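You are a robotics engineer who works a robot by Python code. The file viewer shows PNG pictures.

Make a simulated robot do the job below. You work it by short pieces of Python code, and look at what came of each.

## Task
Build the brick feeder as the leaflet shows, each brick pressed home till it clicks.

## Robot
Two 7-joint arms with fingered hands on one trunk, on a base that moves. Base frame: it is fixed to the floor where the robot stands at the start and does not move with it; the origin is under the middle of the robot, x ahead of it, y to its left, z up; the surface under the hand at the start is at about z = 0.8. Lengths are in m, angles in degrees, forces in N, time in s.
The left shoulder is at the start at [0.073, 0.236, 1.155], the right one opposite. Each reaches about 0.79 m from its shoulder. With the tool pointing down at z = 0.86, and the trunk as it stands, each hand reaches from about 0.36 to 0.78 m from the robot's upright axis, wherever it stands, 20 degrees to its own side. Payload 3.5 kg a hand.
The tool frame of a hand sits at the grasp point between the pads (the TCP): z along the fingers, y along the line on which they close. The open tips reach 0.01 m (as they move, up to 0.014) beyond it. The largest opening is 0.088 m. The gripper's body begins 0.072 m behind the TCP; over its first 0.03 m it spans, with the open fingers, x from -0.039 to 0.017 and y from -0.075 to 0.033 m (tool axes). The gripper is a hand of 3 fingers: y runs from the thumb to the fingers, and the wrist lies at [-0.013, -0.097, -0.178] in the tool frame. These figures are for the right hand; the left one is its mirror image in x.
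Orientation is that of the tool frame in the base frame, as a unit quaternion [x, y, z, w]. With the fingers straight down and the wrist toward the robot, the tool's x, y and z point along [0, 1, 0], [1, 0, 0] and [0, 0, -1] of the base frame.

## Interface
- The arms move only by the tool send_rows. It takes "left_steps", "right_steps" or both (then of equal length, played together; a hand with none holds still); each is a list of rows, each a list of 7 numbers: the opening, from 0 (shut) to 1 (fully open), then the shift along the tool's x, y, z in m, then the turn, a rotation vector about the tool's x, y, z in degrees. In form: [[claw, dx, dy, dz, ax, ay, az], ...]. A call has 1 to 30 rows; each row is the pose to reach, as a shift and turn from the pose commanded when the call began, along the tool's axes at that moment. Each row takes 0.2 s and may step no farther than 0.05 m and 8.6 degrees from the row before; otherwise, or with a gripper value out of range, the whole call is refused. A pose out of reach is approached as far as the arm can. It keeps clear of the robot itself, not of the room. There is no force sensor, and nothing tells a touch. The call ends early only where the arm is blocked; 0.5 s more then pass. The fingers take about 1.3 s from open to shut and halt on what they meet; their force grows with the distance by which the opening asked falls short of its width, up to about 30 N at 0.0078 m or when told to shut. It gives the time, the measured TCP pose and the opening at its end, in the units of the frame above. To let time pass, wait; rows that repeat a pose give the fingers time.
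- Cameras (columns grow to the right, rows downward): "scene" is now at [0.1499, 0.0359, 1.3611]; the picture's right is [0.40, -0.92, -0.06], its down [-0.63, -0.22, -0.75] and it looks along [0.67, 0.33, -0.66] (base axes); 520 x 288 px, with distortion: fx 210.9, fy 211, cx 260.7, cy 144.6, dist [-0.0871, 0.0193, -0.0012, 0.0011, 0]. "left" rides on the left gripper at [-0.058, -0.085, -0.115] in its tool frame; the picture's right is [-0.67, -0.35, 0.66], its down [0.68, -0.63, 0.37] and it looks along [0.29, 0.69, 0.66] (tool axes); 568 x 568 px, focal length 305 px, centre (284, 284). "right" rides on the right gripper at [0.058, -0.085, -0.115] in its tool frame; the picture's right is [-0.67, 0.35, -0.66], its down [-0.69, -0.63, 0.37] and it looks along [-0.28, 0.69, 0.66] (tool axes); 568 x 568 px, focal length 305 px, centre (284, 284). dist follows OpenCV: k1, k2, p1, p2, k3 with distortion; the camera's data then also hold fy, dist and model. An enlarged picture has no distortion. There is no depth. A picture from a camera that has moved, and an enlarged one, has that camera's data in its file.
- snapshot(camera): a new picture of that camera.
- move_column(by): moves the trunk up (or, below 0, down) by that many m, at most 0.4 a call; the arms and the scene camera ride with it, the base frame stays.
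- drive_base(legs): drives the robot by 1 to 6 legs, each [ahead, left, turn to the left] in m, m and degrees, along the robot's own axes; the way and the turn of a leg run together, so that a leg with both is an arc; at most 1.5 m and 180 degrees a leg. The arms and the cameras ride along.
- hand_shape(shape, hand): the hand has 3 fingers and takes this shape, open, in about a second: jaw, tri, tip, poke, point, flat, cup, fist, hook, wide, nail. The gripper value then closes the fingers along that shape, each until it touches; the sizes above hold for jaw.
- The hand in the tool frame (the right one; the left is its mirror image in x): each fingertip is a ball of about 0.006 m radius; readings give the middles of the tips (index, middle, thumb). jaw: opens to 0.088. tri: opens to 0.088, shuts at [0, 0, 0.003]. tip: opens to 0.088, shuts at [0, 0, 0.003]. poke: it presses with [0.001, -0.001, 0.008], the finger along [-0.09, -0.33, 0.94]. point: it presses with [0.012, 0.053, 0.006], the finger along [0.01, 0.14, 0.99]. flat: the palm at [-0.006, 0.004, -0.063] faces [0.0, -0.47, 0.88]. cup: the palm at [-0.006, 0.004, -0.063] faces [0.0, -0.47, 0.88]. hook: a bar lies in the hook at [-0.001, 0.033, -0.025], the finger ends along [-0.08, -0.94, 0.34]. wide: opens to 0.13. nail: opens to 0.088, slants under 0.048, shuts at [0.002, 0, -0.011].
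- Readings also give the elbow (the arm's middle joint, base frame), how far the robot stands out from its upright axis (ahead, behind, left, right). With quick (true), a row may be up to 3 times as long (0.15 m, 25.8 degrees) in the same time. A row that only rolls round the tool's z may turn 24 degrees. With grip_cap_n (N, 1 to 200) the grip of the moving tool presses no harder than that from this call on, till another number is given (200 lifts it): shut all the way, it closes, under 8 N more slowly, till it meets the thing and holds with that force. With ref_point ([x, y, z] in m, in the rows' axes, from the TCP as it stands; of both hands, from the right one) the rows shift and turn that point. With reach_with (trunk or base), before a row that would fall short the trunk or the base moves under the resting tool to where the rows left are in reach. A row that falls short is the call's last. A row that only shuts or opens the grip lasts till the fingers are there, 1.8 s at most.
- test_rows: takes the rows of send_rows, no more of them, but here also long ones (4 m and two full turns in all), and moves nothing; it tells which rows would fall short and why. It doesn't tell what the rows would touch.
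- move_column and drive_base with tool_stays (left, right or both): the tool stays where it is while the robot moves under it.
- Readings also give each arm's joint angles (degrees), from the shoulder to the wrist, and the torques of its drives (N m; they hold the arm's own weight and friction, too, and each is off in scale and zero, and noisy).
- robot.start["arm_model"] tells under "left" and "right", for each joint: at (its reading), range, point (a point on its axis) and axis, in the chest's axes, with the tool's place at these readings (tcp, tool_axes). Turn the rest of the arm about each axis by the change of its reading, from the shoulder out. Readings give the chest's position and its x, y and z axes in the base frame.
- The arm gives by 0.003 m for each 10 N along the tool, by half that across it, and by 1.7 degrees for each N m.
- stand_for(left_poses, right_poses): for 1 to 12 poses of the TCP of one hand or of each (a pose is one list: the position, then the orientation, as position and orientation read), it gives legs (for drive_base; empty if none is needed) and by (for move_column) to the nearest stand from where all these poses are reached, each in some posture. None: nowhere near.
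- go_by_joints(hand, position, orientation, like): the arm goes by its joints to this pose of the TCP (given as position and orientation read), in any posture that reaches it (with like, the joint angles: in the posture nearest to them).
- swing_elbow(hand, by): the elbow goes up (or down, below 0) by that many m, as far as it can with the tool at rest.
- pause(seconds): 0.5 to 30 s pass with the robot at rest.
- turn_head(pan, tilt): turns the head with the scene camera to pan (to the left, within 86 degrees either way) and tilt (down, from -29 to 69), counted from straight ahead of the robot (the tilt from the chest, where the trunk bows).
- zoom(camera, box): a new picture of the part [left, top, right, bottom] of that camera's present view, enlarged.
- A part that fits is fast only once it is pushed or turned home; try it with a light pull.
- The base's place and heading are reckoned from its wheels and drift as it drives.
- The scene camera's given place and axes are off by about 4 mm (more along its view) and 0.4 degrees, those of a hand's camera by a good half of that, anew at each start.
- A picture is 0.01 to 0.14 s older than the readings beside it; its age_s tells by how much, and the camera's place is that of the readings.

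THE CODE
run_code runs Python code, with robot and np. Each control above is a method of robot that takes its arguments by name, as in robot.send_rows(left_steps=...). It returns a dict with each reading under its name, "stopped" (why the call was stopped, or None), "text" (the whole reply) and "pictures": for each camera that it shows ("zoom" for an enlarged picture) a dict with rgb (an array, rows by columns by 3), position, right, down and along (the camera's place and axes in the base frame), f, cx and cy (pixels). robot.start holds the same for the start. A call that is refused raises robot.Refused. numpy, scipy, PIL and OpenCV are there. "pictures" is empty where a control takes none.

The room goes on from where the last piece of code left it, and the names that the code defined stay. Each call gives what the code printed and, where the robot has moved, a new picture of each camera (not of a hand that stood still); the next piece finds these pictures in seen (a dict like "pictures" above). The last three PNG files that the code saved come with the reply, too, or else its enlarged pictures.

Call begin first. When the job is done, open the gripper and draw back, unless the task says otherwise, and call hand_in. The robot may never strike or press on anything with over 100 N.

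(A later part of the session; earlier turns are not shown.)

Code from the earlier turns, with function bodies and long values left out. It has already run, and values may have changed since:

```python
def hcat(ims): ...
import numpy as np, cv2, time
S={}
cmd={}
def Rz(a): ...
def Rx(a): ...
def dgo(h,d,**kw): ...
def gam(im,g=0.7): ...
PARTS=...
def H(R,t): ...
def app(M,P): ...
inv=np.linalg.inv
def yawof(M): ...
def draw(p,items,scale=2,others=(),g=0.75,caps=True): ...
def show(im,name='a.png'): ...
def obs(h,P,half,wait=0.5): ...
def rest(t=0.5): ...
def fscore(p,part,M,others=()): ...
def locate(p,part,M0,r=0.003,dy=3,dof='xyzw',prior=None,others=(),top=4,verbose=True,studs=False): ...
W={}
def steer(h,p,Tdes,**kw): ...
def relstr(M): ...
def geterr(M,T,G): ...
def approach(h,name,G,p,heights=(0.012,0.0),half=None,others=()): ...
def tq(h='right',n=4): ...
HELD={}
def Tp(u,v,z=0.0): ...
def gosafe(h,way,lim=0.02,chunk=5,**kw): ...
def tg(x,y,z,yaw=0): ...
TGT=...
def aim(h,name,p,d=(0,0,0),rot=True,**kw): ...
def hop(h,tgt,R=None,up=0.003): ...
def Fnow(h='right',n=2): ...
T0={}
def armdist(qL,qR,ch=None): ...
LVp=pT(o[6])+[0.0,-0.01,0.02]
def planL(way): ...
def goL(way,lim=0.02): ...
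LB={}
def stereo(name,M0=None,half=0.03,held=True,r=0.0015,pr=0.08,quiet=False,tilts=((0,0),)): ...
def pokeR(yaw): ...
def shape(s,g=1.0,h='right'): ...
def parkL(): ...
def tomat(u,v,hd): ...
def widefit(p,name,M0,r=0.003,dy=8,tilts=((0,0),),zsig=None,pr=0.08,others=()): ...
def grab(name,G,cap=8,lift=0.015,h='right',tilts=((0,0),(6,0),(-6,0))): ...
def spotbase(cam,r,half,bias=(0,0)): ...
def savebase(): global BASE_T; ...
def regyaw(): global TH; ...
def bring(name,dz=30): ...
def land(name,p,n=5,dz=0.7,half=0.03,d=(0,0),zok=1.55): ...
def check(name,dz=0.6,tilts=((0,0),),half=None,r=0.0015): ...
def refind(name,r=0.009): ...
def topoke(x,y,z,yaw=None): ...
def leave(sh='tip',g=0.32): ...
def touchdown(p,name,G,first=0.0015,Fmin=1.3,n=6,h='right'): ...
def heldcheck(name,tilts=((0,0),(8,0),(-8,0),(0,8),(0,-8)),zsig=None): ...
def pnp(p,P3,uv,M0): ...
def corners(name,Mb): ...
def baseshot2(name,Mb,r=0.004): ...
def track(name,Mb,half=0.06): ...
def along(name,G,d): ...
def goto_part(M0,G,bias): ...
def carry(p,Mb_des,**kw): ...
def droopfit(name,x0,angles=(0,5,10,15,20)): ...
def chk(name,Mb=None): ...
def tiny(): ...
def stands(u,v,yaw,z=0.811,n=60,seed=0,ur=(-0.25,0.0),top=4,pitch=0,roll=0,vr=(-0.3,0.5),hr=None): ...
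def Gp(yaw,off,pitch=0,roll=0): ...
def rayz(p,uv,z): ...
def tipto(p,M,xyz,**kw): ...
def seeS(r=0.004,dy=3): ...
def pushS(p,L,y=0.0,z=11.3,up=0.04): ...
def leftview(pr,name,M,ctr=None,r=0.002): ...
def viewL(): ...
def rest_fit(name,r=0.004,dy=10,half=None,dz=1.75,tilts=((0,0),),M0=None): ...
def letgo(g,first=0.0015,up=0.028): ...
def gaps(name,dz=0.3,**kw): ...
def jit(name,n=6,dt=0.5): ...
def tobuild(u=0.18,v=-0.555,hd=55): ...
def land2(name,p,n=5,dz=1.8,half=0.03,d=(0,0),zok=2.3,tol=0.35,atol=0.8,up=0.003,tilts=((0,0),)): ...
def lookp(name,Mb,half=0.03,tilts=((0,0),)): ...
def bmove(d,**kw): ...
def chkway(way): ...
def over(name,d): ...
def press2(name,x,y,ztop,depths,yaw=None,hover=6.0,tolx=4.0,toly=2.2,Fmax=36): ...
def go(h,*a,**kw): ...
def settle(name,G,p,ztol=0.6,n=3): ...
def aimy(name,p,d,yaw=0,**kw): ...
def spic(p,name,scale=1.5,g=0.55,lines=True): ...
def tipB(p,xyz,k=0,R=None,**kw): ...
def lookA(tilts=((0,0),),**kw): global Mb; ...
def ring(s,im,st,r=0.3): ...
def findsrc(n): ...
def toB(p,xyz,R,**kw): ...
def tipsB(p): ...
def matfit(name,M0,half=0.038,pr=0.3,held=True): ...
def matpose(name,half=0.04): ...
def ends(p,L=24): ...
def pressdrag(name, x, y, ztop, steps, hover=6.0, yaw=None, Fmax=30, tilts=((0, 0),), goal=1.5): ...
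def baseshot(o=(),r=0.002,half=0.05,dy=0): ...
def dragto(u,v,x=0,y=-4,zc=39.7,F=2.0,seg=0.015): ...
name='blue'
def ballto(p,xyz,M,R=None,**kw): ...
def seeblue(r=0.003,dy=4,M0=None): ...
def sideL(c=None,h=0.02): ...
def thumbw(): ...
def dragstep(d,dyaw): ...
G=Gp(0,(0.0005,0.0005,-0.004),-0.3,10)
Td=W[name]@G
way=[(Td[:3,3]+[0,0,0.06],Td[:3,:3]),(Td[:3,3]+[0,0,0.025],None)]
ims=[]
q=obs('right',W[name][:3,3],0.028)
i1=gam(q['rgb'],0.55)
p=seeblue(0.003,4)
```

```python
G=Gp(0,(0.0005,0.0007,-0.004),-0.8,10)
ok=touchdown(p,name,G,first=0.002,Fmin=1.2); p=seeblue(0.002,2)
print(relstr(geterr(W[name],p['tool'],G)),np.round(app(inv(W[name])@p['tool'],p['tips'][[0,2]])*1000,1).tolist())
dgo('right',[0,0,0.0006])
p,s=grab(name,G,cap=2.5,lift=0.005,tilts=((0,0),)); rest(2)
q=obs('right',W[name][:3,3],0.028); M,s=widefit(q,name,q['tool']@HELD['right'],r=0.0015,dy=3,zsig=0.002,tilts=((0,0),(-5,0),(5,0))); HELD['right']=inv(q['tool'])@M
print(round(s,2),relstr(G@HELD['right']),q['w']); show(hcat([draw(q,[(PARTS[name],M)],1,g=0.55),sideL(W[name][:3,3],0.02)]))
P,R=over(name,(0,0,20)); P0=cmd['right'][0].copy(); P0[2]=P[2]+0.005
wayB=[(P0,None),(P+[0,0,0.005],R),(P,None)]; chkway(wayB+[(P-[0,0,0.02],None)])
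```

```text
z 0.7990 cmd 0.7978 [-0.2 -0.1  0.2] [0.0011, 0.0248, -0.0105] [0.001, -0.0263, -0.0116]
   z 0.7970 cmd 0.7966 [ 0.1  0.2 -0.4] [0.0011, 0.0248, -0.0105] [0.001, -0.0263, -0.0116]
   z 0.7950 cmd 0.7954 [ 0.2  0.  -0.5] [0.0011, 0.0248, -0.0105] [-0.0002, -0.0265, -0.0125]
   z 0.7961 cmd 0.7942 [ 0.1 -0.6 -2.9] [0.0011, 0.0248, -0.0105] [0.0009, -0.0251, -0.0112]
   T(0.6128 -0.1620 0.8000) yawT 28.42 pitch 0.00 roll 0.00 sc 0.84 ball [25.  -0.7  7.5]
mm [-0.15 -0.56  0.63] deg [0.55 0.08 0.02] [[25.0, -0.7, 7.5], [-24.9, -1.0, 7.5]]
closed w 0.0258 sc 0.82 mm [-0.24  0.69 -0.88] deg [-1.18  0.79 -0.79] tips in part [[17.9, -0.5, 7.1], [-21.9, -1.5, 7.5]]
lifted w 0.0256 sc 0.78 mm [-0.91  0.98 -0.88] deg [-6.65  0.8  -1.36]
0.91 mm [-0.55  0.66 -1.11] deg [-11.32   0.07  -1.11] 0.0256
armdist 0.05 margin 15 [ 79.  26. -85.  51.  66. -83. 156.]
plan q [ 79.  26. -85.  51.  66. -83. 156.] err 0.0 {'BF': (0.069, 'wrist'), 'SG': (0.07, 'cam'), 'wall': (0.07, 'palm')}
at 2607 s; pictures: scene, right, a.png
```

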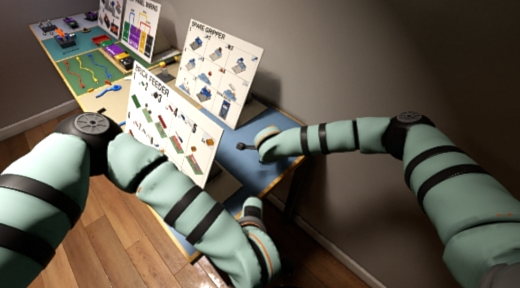

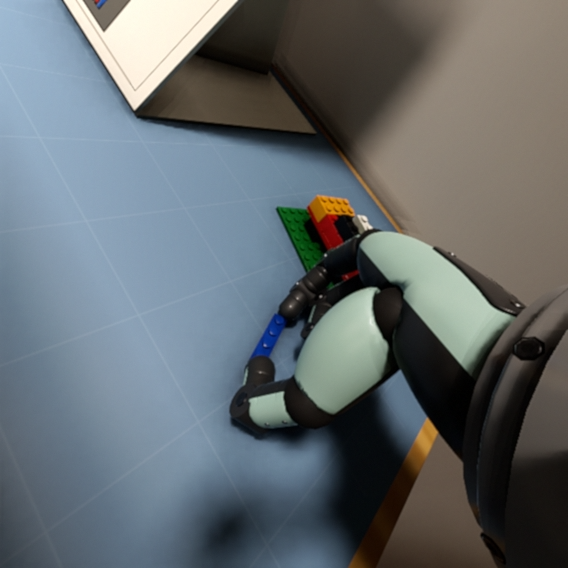

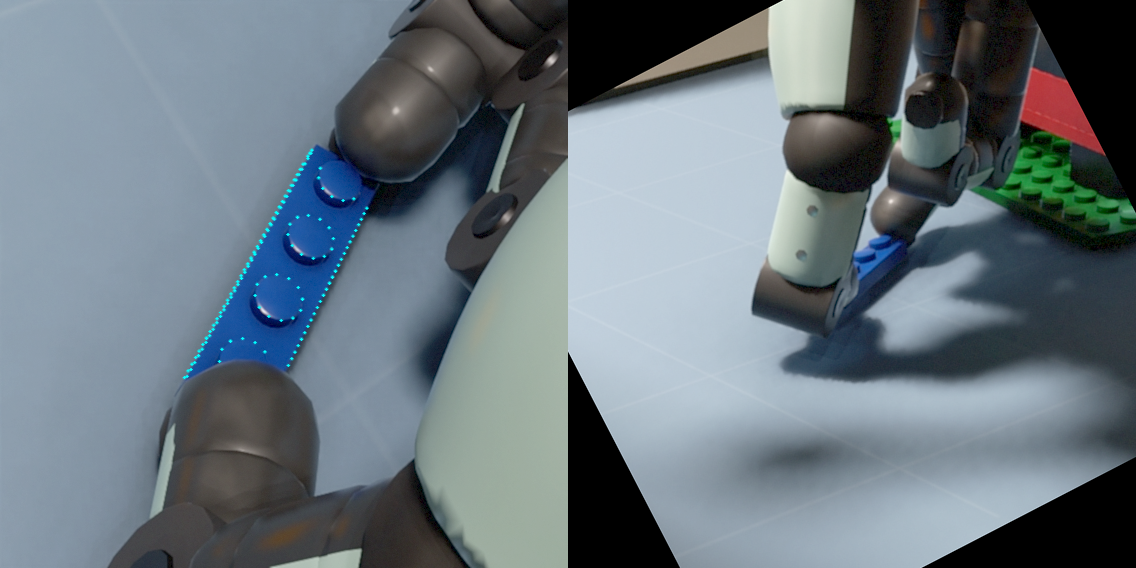

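```python
dgo('right',[0,0,-0.005],step=0.002); print(Fnow(n=2),S['right_grip_width'])
go('right',g=0.43,hold=3); rest(0.5)
q=obs('right',W[name][:3,3],0.028); i1=gam(q['rgb'],0.55)
dgo('right',[0,0,0.004],step=0.002); W[name][2,3]=0.8; W[name][:3,:3]=Rz(yawof(W[name])); p=seeblue(0.003,4)
show(hcat([i1,draw(p,[(PARTS[name],W[name])],1,g=0.55),sideL(W[name][:3,3],0.02)]))
```

```text
[ 0.2 -0.6 -3.6] 0.0261
   T(0.6135 -0.1611 0.8000) yawT 28.04 pitch 0.00 roll 0.00 sc 0.83 ball [24.9 -0.9 10.4]
at 2613 s; pictures: scene, right, a.png
```

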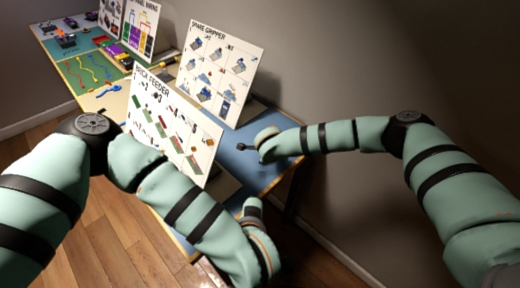

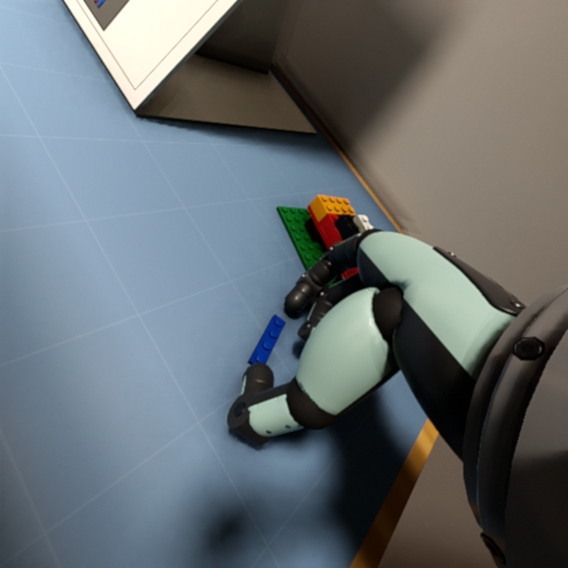

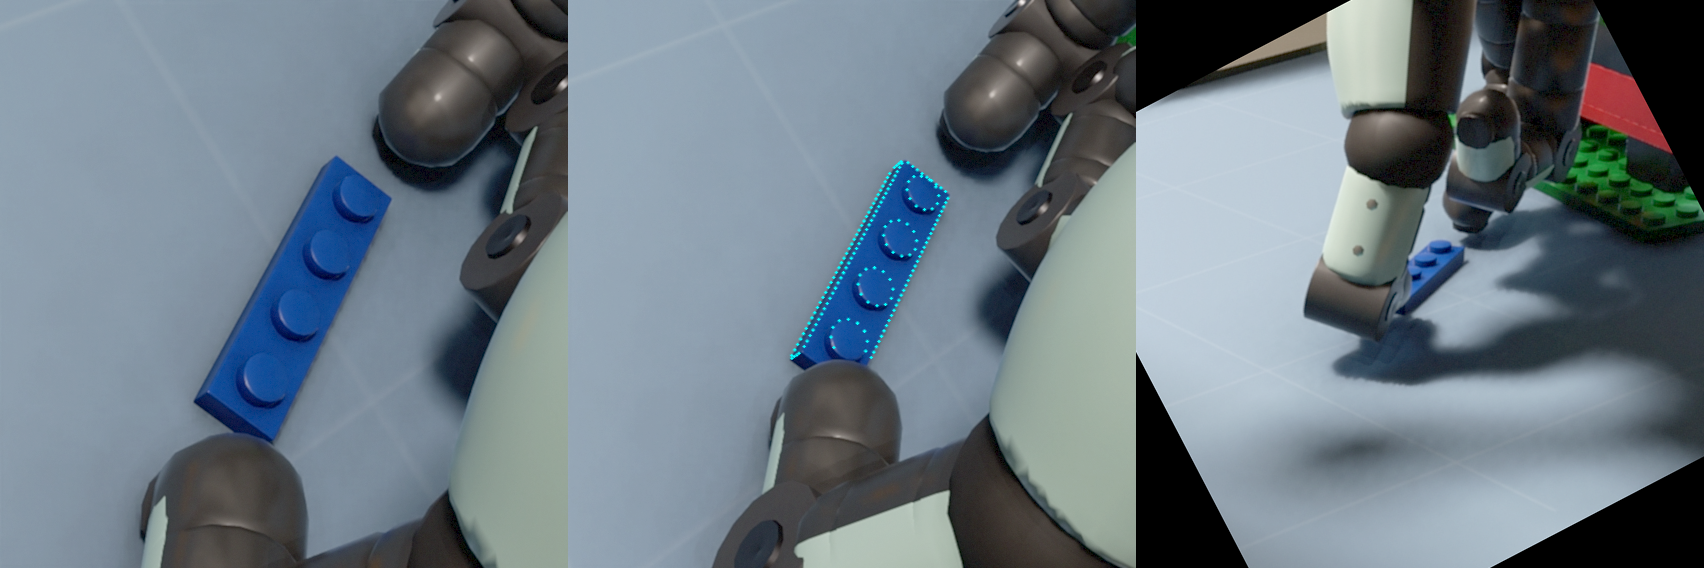

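```python
G=Gp(0,(0.0003,0.0009,-0.0046),-0.8,9)
Td=W[name]@G; Td[2,3]+=0.004; steer('right',p,Td); p=seeblue(0.002,2)
ok=touchdown(p,name,G,first=0.0015,Fmin=1.2); p=seeblue(0.002,2)
for k in range(3):
    e=geterr(W[name],p['tool'],G); tp=app(inv(W[name])@p['tool'],p['tips'][[0,2]])*1000; print(relstr(e),np.round(tp,1).tolist())
    if abs(e[1,3])<0.0005 and abs(e[0,3])<0.0012: break
    c=cmd['right'][0]+W[name][:3,:3]@np.array([-e[0,3],-e[1,3],0])*0.8; hop('right',c,None,0.004); p=seeblue(0.002,2)
print(Fnow(n=2))
p,s=grab(name,G,cap=2.5,lift=0.006,tilts=((0,0),)); rest(2)
q=obs('right',W[name][:3,3],0.028); M,s=widefit(q,name,q['tool']@HELD['right'],r=0.0015,dy=3,zsig=0.002,tilts=((0,0),(-5,0),(5,0))); HELD['right']=inv(q['tool'])@M
print(round(s,2),relstr(G@HELD['right']),q['w']); show(hcat([draw(q,[(PARTS[name],M)],1,g=0.55),sideL(W[name][:3,3],0.02)]))
```

```text
T(0.6125 -0.1606 0.8000) yawT 27.80 pitch 0.00 roll 0.00 sc 0.82 ball [24.8  0.3 10.4]
   z 0.7981 cmd 0.7965 [ 0.1  0.5 -0.7] [0.0006, 0.0246, -0.0108] [0.001, -0.0254, -0.0108]
   z 0.7963 cmd 0.7953 [-0.1  0.2 -1.2] [0.0006, 0.0246, -0.0108] [0.0014, -0.0253, -0.012]
   z 0.7961 cmd 0.7941 [ 0.3  0.4 -4.3] [0.0006, 0.0246, -0.0108] [0.0016, -0.0263, -0.0117]
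   T(0.6123 -0.1611 0.8000) yawT 27.73 pitch 0.00 roll 0.00 sc 0.84 ball [24.3 -0.2  7.4]
mm [-0.48 -0.13  1.  ] deg [0.02 0.13 0.18] [[24.3, -0.2, 7.4], [-25.2, 0.6, 6.4]]
[ 0.4  0.1 -5.1]
closed w 0.0272 sc 0.81 mm [-0.3   0.62 -0.02] deg [ 0.56 -0.4  -0.12] tips in part [[18.0, 0.2, 6.3], [-21.5, -0.7, 7.1]]
lifted w 0.0271 sc 0.67 mm [-1.86  1.29 -0.02] deg [-3.51 -0.37 -1.23]
0.82 mm [-1.85  0.59 -1.01] deg [-10.38   0.09  -1.25] 0.0271
at 2627 s; pictures: scene, right, a.png
```

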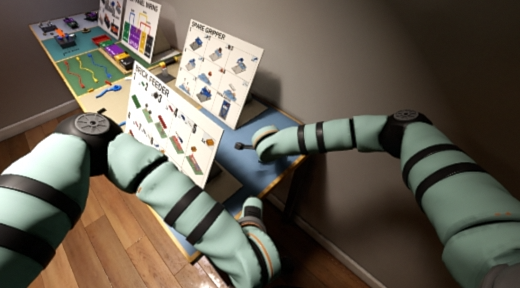

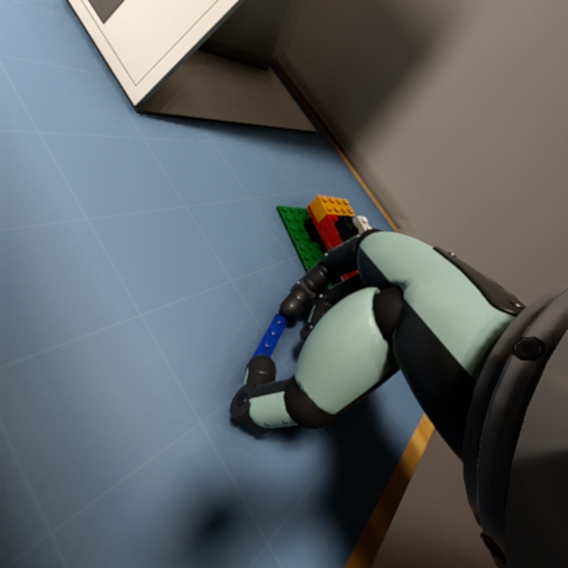

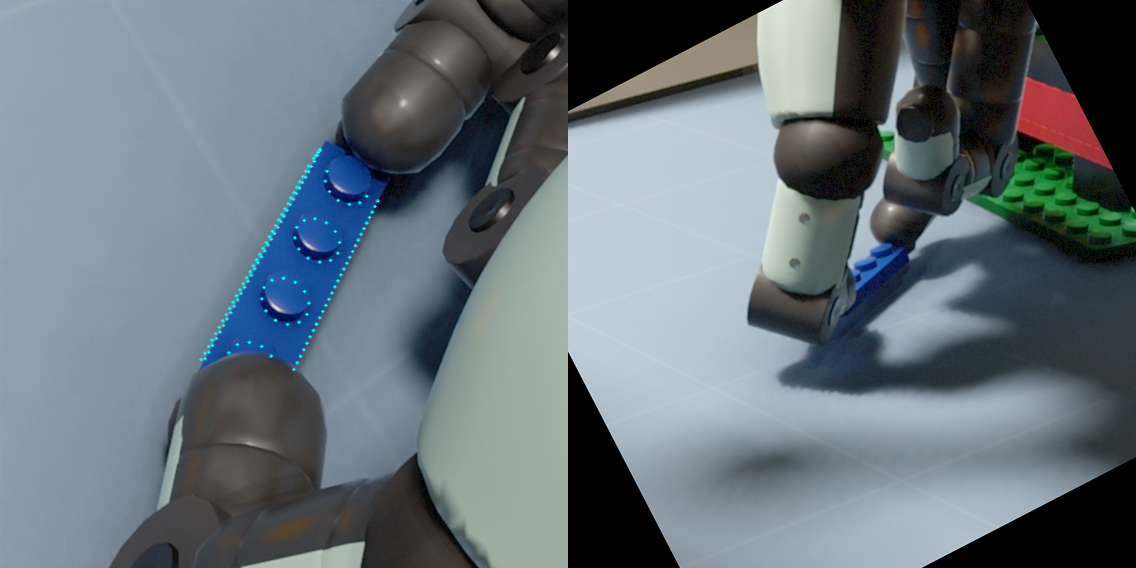

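```python
M=locate(q,PARTS[name],q['tool']@HELD['right']@tg(1.2,0,0),r=0.0007,dy=1,dof='xyrpw',prior=dict(r=0.15,p=0.05),top=3,studs=True); print(fscore(q,PARTS[name],M),relstr(G@inv(q['tool'])@M))
HELD['right']=inv(q['tool'])@M
def overb(d,tilt):
    Td=W['base']@tg(*d)@TGT[name]@H(Rx(tilt),[0,0,0])@inv(HELD['right']); return Td[:3,3],Td[:3,:3]
P,R=overb((0,0,20),-3.5); P0=cmd['right'][0].copy(); P0[2]=P[2]+0.005
wayB=[(P0,None),(P+[0,0,0.005],R),(P,None)]; m=chkway(wayB+[(P-[0,0,0.02],None)])
print('roll',np.degrees(np.arcsin(R[2,0])))
if m>0.03 and gosafe('right',wayB):
    print(S['right_grip_width']); rec=planL([(Tp(*LVp),None)])
    if rec[:,3].min()>0.025: goL([(Tp(*LVp),None)],lim=0.012)
    LB['wide']=True; refind(name)
    p=stereo(name,half=0.028,tilts=((0,0),(0,5),(0,-5)),pr=0.2); show(spic(p,name))
```

```text
blue T(0.6101 -0.1617 0.8038) yawT 26.56 pitch 0.49 roll -11.42 {'n': 117, 'inl': 92, 'rms': 0.41, 'sig': array([0.17, 0.12, 1.38, 1.22, 0.44])} [0.84, 0.83, 0.85]
0.8547240758552015 mm [-1.93  0.55 -1.01] deg [-11.34   0.64  -1.36]
armdist 0.049 margin 20 [ 81.  23. -86.  45.  70. -84. 150.]
plan q [ 81.  23. -86.  45.  70. -84. 150.] err 0.0 {'BF': (0.065, 'wrist'), 'SG': (0.061, 'cam'), 'wall': (0.068, 'palm')}
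roll 16.8337520442798
plan q [ 82.  25. -86.  49.  72. -87. 151.] err 0.0 {'BF': (0.065, 'wrist'), 'SG': (0.068, 'cam'), 'wall': (0.068, 'palm')}
arrived q [81.9, 26.5, -84.6, 51.8, 71.7, -88.3, 152.7] {'BF': (0.072, 'wrist'), 'SG': (0.074, 'cam'), 'wall': (0.071, 'palm')}
0.0266
ikerr 0.000 leaf 0.074 table 0.060 arm 0.083 trunk 0.018 margin 23 [  95.   18. -103.  111.   64. -107.  140.]
ikerr 0.000 leaf 0.074 table 0.060 arm 0.083 trunk 0.018 margin 23 [  95.   18. -103.  111.   64. -107.  140.]
left arrived [93.6, 18.0, -101.1, 111.8, 64.6, -109.4, 140.2] [0.074 0.062 0.081]
blue stereo [-0.31 -0.45 19.37] [  0.6 -10.1   0.5] sc [0.91 0.97] lb 0.82 | tool [-37.3   0.8  41.2] cmd-tool [ 0.7 -0.2  0.4] base (0.7009 -0.1350 -100.9 w 0.0266
at 2633 s; pictures: scene, right, left, a.png
```

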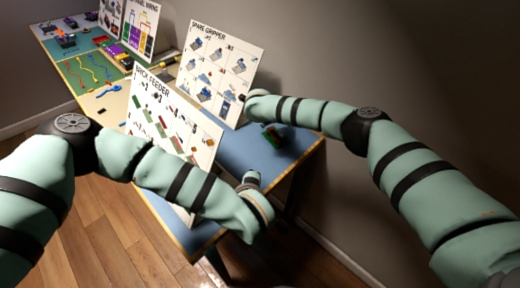

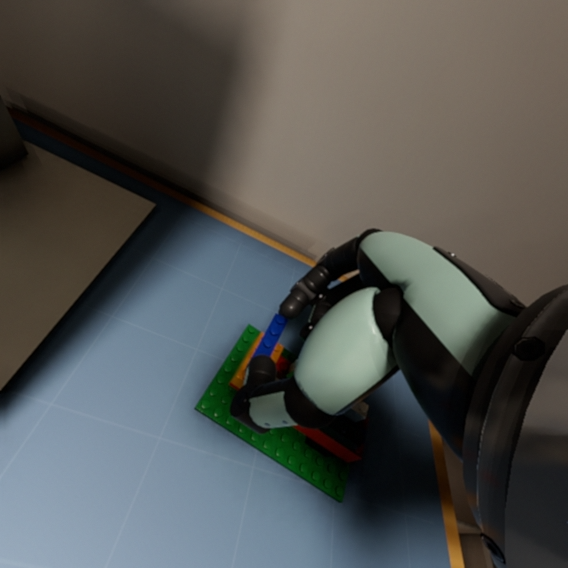

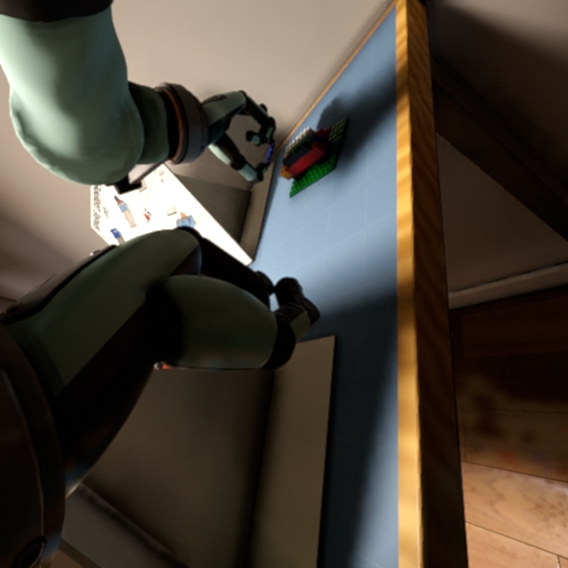

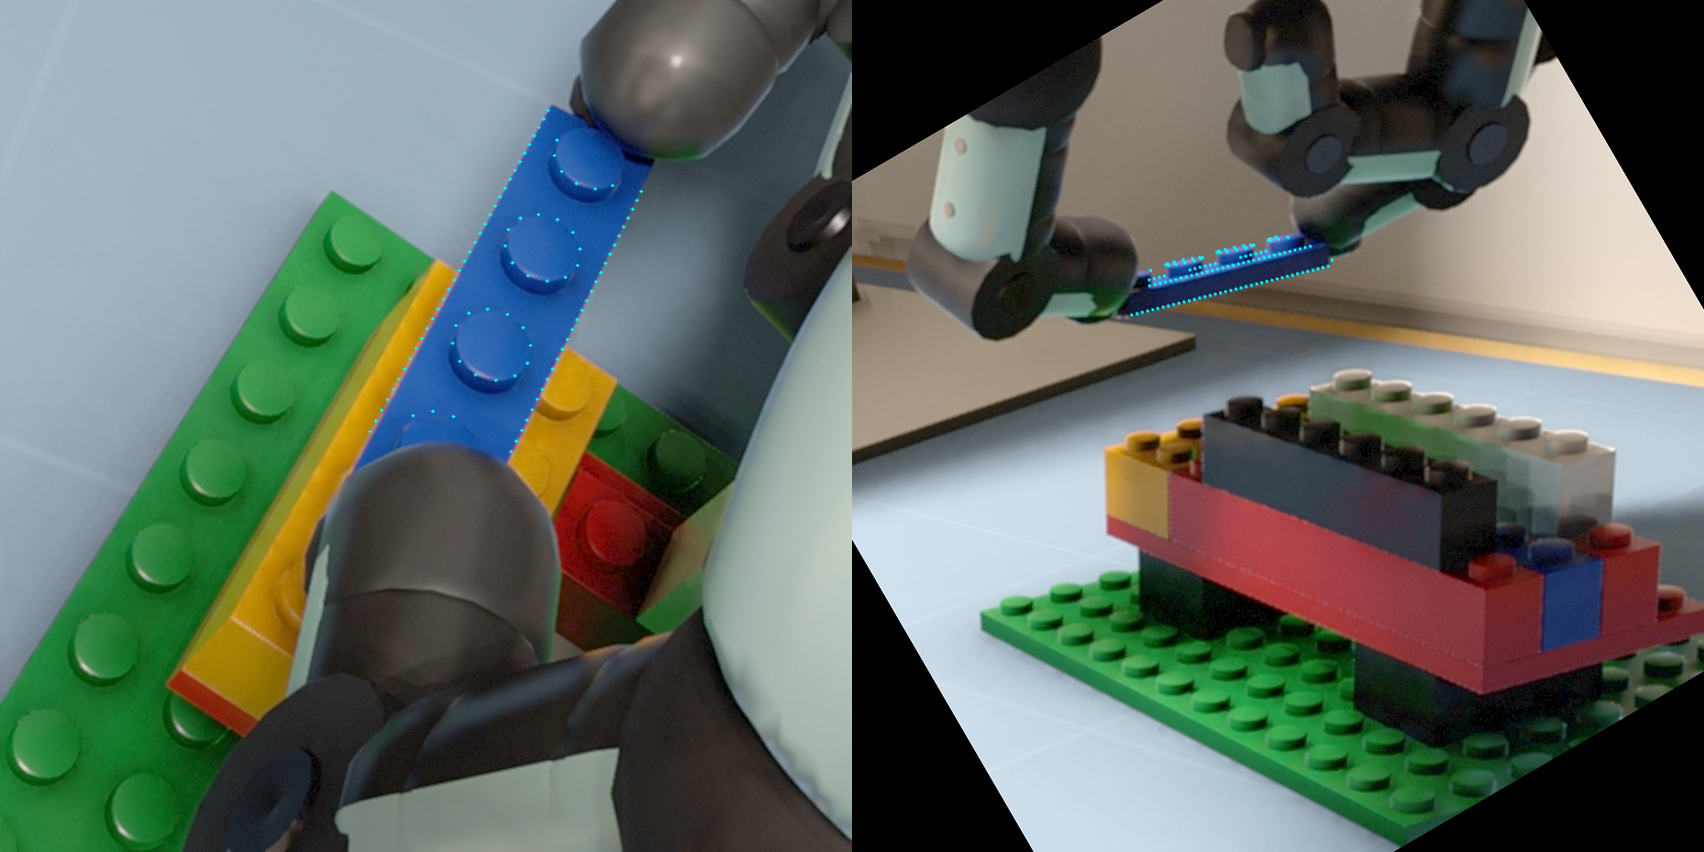

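```python
TB=((0,0),(0,-4))
aim('right',name,p,(0,0,9),rot=False); p=stereo(name,half=0.028,tilts=TB,pr=0.2)
aim('right',name,p,(0,0,5),rot=False); p=stereo(name,half=0.028,tilts=TB,pr=0.2); T0['right']=tq(); print(tipsB(p)); show(spic(p,name))
```

```text
blue stereo [-0.57  0.31  9.82] [  0.8 -10.8   0.8] sc [0.91 0.97] lb 0.79 | tool [-37.7   1.4  31.7] cmd-tool [ 1.  -1.3 -0.9] base (0.7003 -0.1345 -100.9 w 0.0266
blue stereo [0.52 0.48 5.42] [  0.7 -10.5   0.8] sc [0.9  0.97] lb 0.79 | tool [-36.4   1.9  27. ] cmd-tool [ 0.3 -0.5 -0.8] base (0.7003 -0.1345 -100.9 w 0.0266
[[-35.5, 19.3, 38.5], [-34.1, -19.3, 37.4]]
at 2637 s; pictures: scene, right, a.png
```

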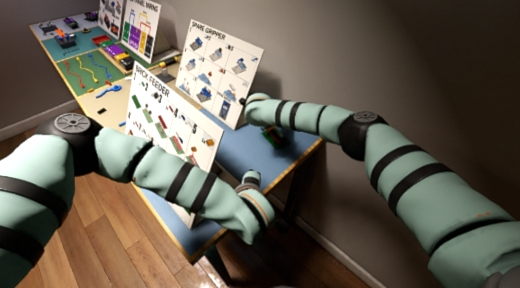

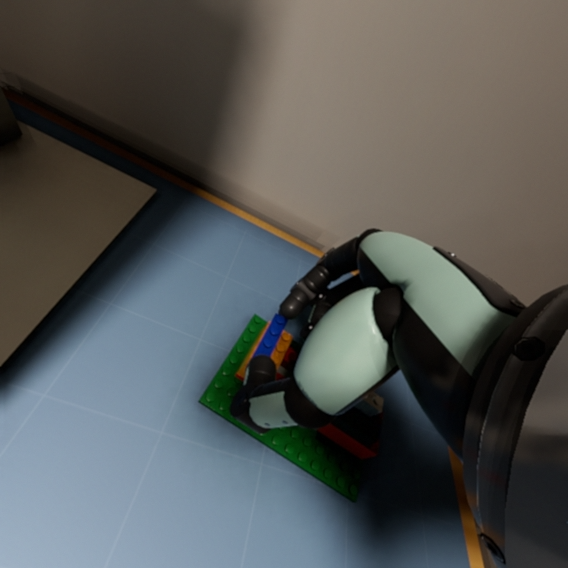

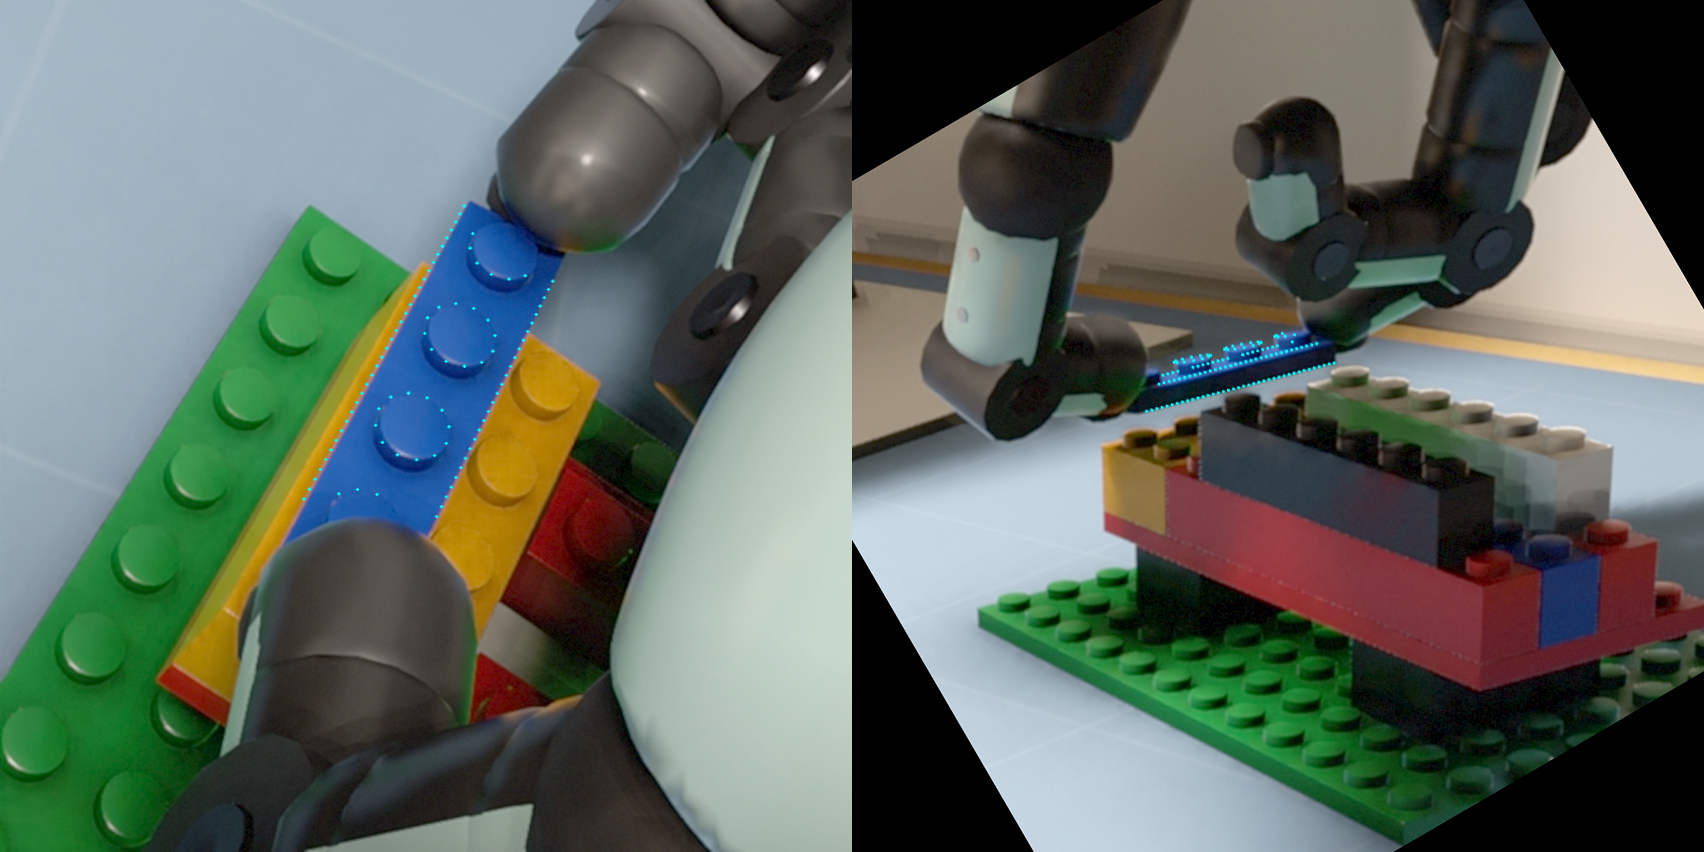

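```python
import functools
_st=stereo
stereo=functools.partial(_st,pr=0.2)
try:
    p,ok=land2(name,p,dz=1.3,zok=1.62,tol=0.35,half=0.028,up=0.002,n=4,tilts=((0,0),(0,5)))
finally: stereo=_st
print(ok,tipsB(p)); show(spic(p,name))
```

```text
blue stereo [-0.08 -0.06  1.22] [-1.9 -3.3 -0.1] sc [0.91 0.89] lb 0.78 | tool [-36.9   1.7  22.7] cmd-tool [1.2 0.3 0. ] base (0.6991 -0.1351 -101.0 w 0.0266
     F [ 0.2  0.1 -0.3]
True [[-35.6, 19.1, 34.2], [-34.3, -20.1, 33.0]]
at 2640 s; pictures: scene, right, a.png
```

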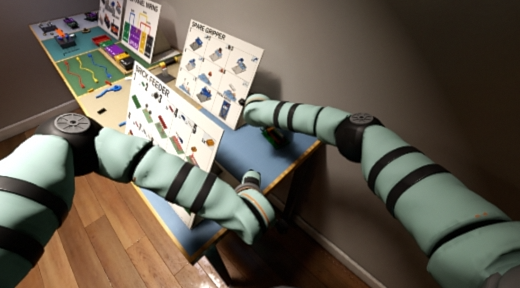

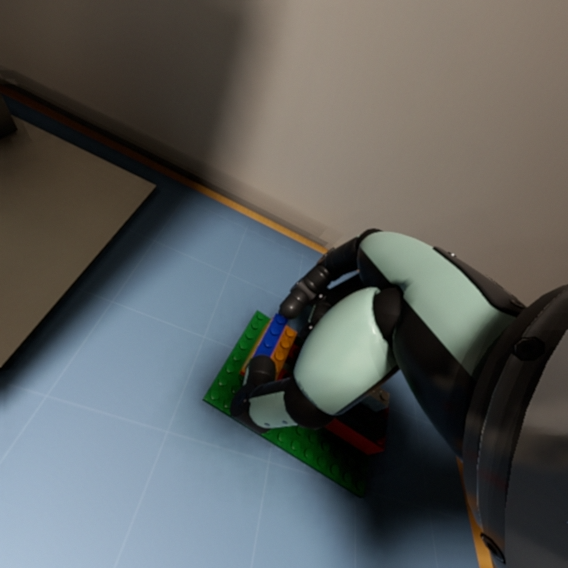

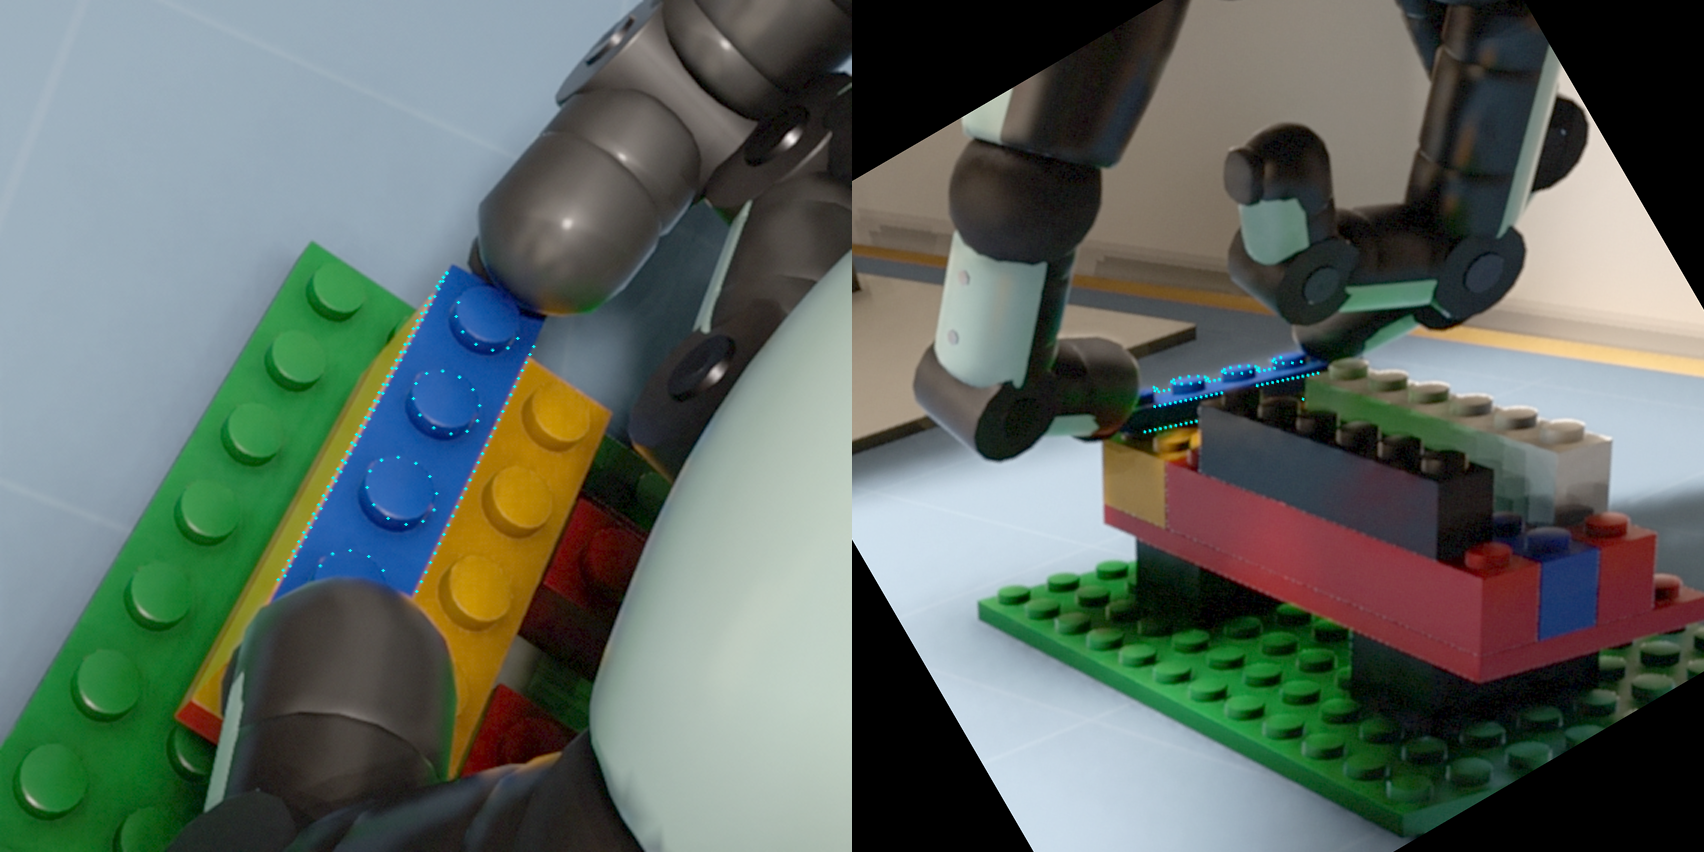

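```python
bmove((0,0,-1.0)); p=stereo(name,half=0.028,pr=0.2); print(Fnow(n=2))
go('right',g=0.43,hold=3); rest(0.5)
p=stereo(name,M0=p['M'],held=False,half=0.028,pr=0.2); print(tipsB(p)); show(spic(p,name))
```

```text
blue stereo [ 0.13 -0.65  0.94] [ 0.  -5.4 -0.1] sc [0.9  0.86] lb 0.78 | tool [-36.7   1.4  22.6] cmd-tool [ 1.3  0.6 -0.5] base (0.6994 -0.1353 -100.8 w 0.0267
[-0.6  0.1 -1.8]
blue stereo [ 0.23 -0.01  0.97] [ 0.3 -4.9  0. ] sc [0.86 0.93] lb 0.78 | tool [-36.8   1.2  22.1] cmd-tool [ 0.3 -0.6 -0.3] base (0.7008 -0.1343 -100.6 w 0.0379
[[-35.4, 25.4, 32.9], [-33.2, -24.5, 32.2]]
at 2645 s; pictures: scene, right, a.png
```

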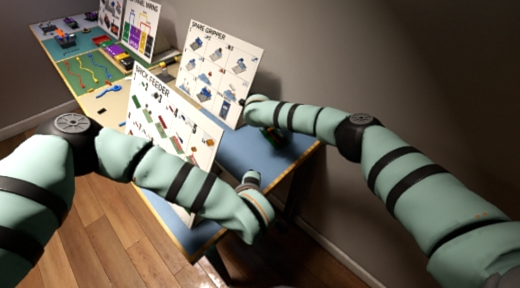

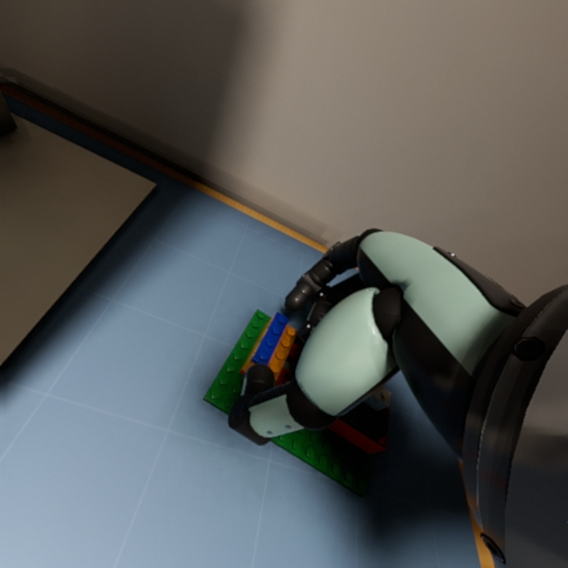

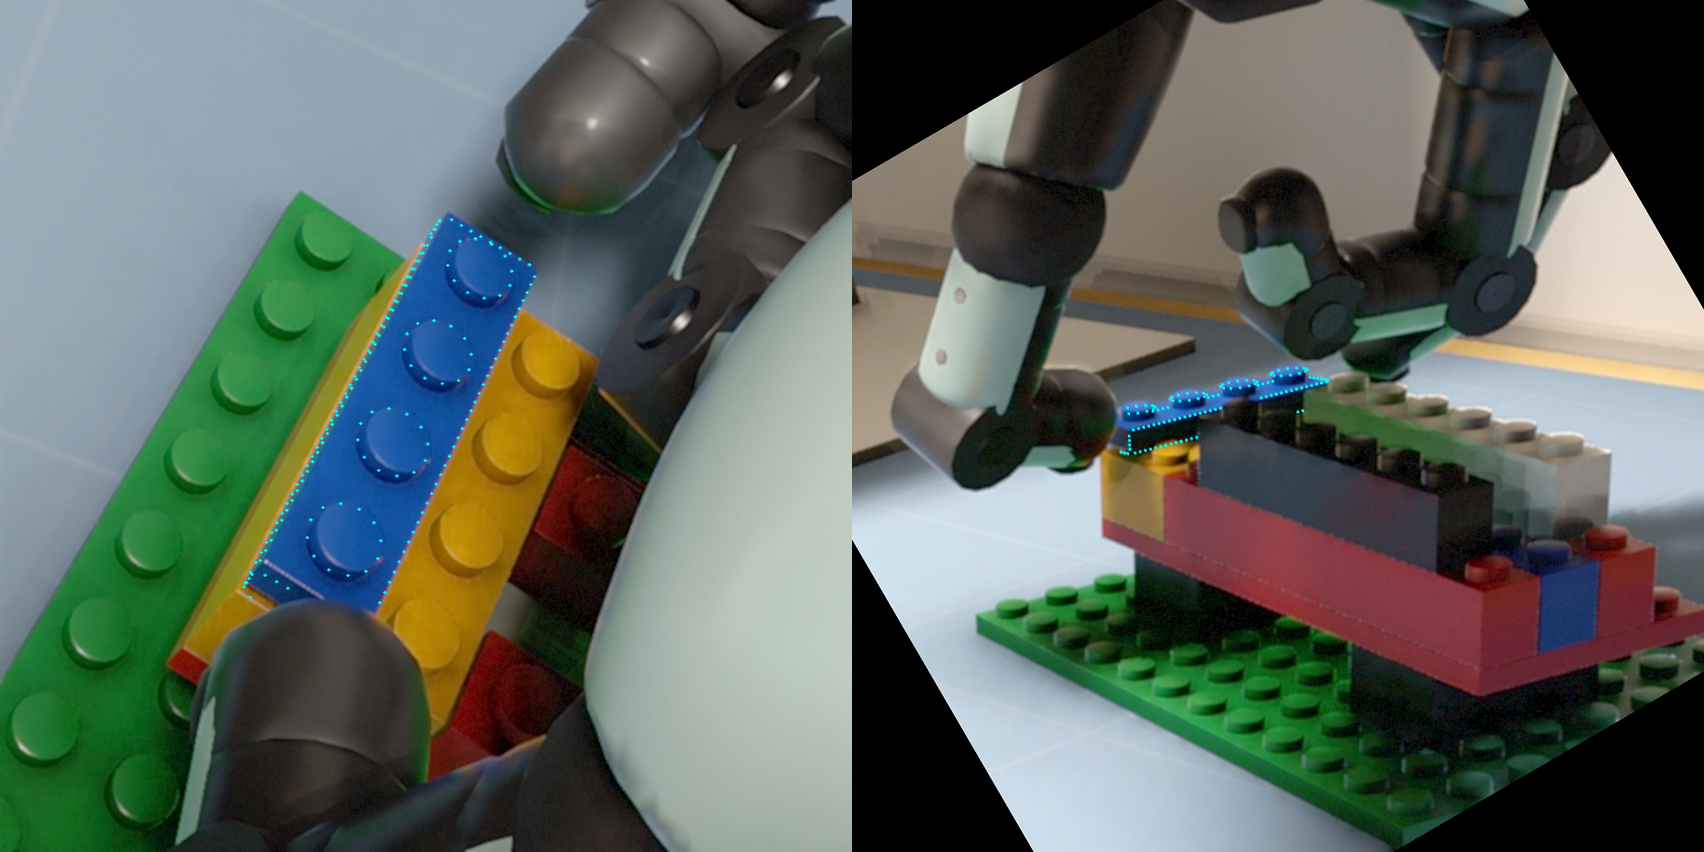

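```python
dgo('right',[0,0,0.006],step=0.003); dgo('right',[0,0,0.04],step=0.01)
p=gaps(name,dz=1.0,tilts=((0,0),(0,-4)))
shape('poke'); R=pokeR(yawof(W['base'])+180)
way=[(app(W['base'],np.array([-30,0,72])/1000.),R)]; m=chkway(way+[(app(W['base'],np.array([-36,0,36])/1000.),None)])
if m>0.03 and gosafe('right',way):
    p=gaps(name,dz=1.0,tilts=((0,0),(0,-4))); show(spic(p,name))
```

```text
blue stereo [-0.08  0.12  1.25] [-0.4  0.4 -0.1] sc [0.92 0.89] lb 0.84 | tool [-36.5   1.7  68.6] cmd-tool [ 0.4 -0.5 -0.9] base (0.7001 -0.1340 -100.8 w 0.0379
   gaps [1.3 1.1 1.4 1.2] at [[-32, -16], [-32, 16], [-40, -16], [-40, 16]]
armdist 0.073 margin 26 [  80.   45. -100.   64.   20.   -6.   93.]
plan q [  80.   45. -100.   64.   20.   -6.   93.] err 0.0 {'BF': (0.11, 'wrist'), 'SG': (0.079, 'palm'), 'wall': (0.05, 'wrist')}
plan q [  86.   50. -104.   71.   23.   -8.   94.] err 0.0 {'BF': (0.11, 'wrist'), 'SG': (0.079, 'palm'), 'wall': (0.051, 'wrist')}
arrived q [85.9, 51.1, -102.6, 73.2, 28.0, -9.2, 88.7] {'BF': (0.12, 'wrist'), 'SG': (0.081, 'palm'), 'wall': (0.051, 'wrist')}
blue stereo [0.04 0.09 1.28] [-0.5 -0.7 -0.2] sc [0.88 0.91] lb 0.88 | tool [-31.1  -0.9  72.5] cmd-tool [ 0.6 -0.3 -0.4] base (0.7004 -0.1349 -100.5 w 0.0
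   gaps [1.5 1.2 1.4 1.1] at [[-32, -16], [-32, 16], [-40, -16], [-40, 16]]
at 2656 s; pictures: scene, right, a.png
```

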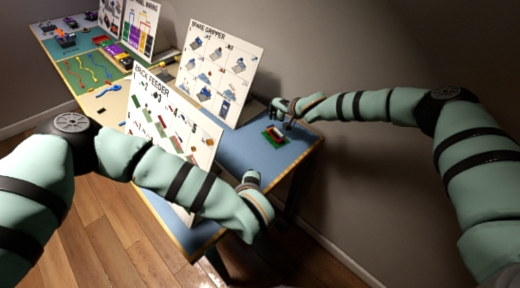

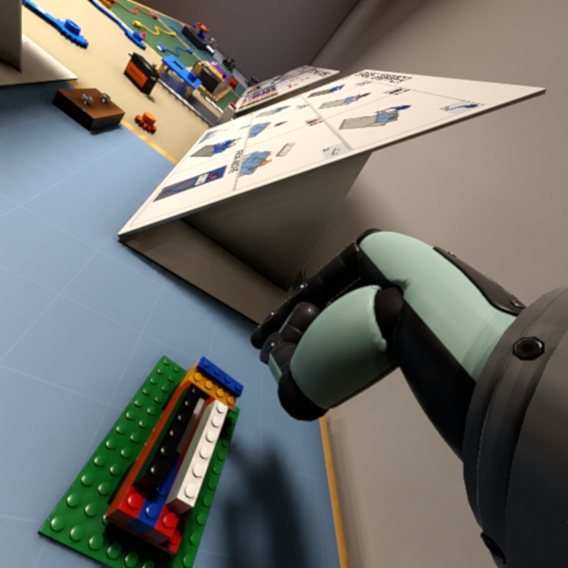

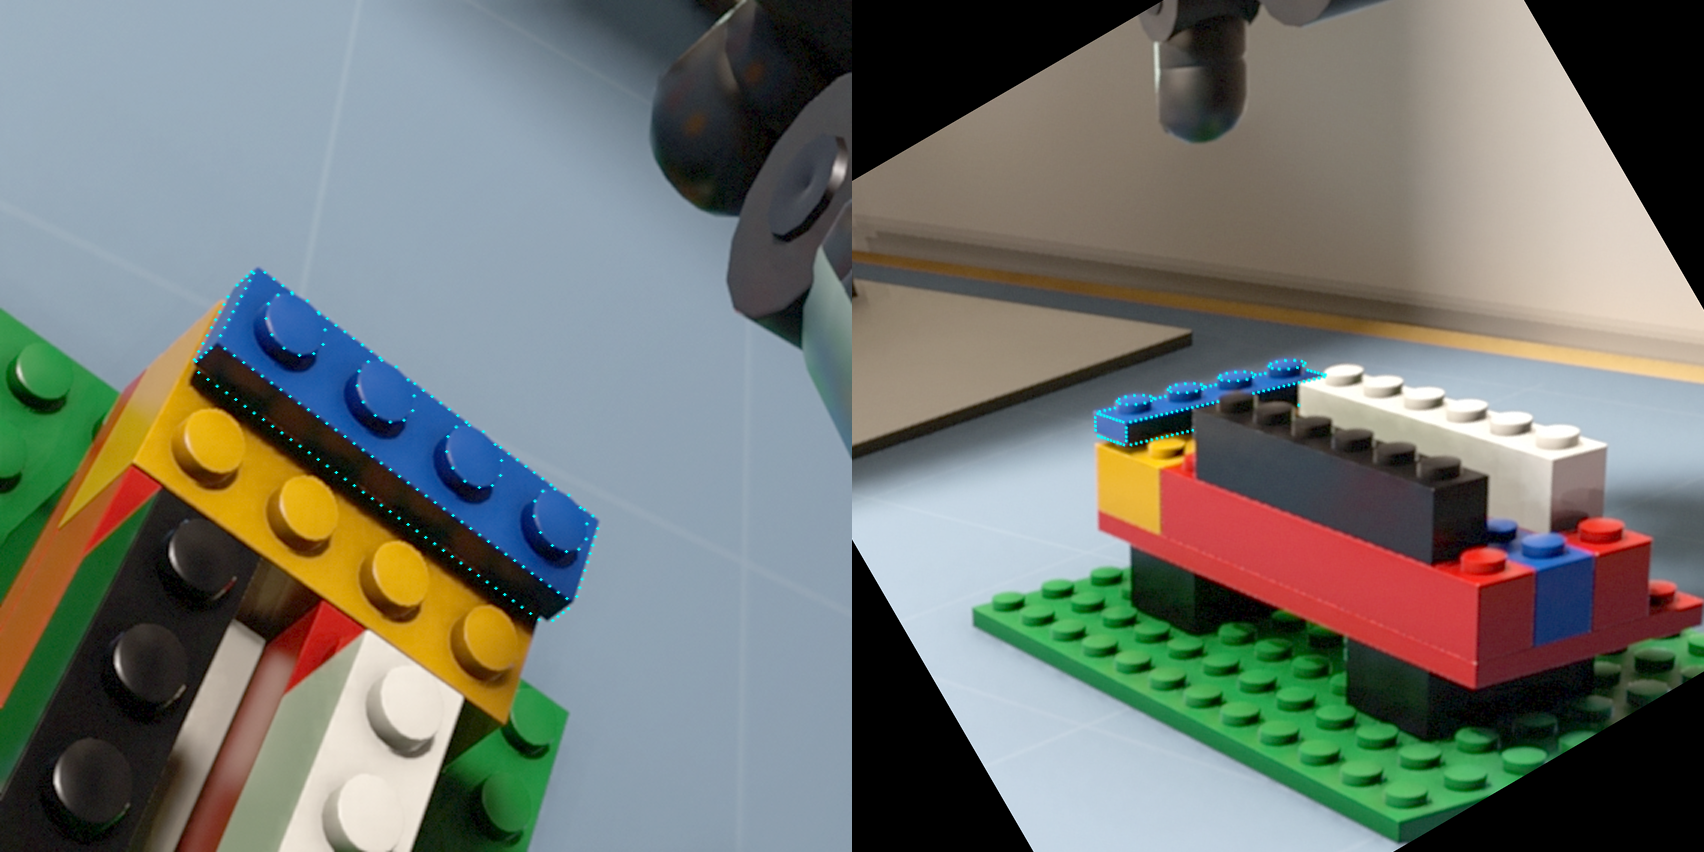

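```python
F=press2(name,-34.6,0,31.8,(4,7),tolx=2.0,toly=2.5)
dgo('right',[0,0,0.014]); p=gaps(name,dz=0.6,tilts=((0,0),(0,-4),(0,4))); show(spic(p,name))
```

```text
press (-34.6, 0) d 4 F [ 0.5 -0.3 -4.2] ball [-34.4   0.6  34.3] nom [-35.3   0.2  34.7] base (0.7012 -0.1342 sb 0.87
  press (-34.6, 0) d 7 F [ 0.3  2.2 -7.4] ball [-37.4  -0.5  33.9] nom [-35.   -0.4  34. ] base (0.7001 -0.1352 sb 0.87
blue stereo [-0.08  0.14  0.95] [-0.4 -6.3  0.1] sc [0.83 0.9 ] lb 0.88 | tool [-34.6   1.5  58.5] cmd-tool [-0.  -0.3  0.5] base (0.7010 -0.1354 -100.7 w 0.0
   gaps [1.5 1.3 0.6 0.4] at [[-32, -16], [-32, 16], [-40, -16], [-40, 16]]
at 2665 s; pictures: scene, right, a.png
```

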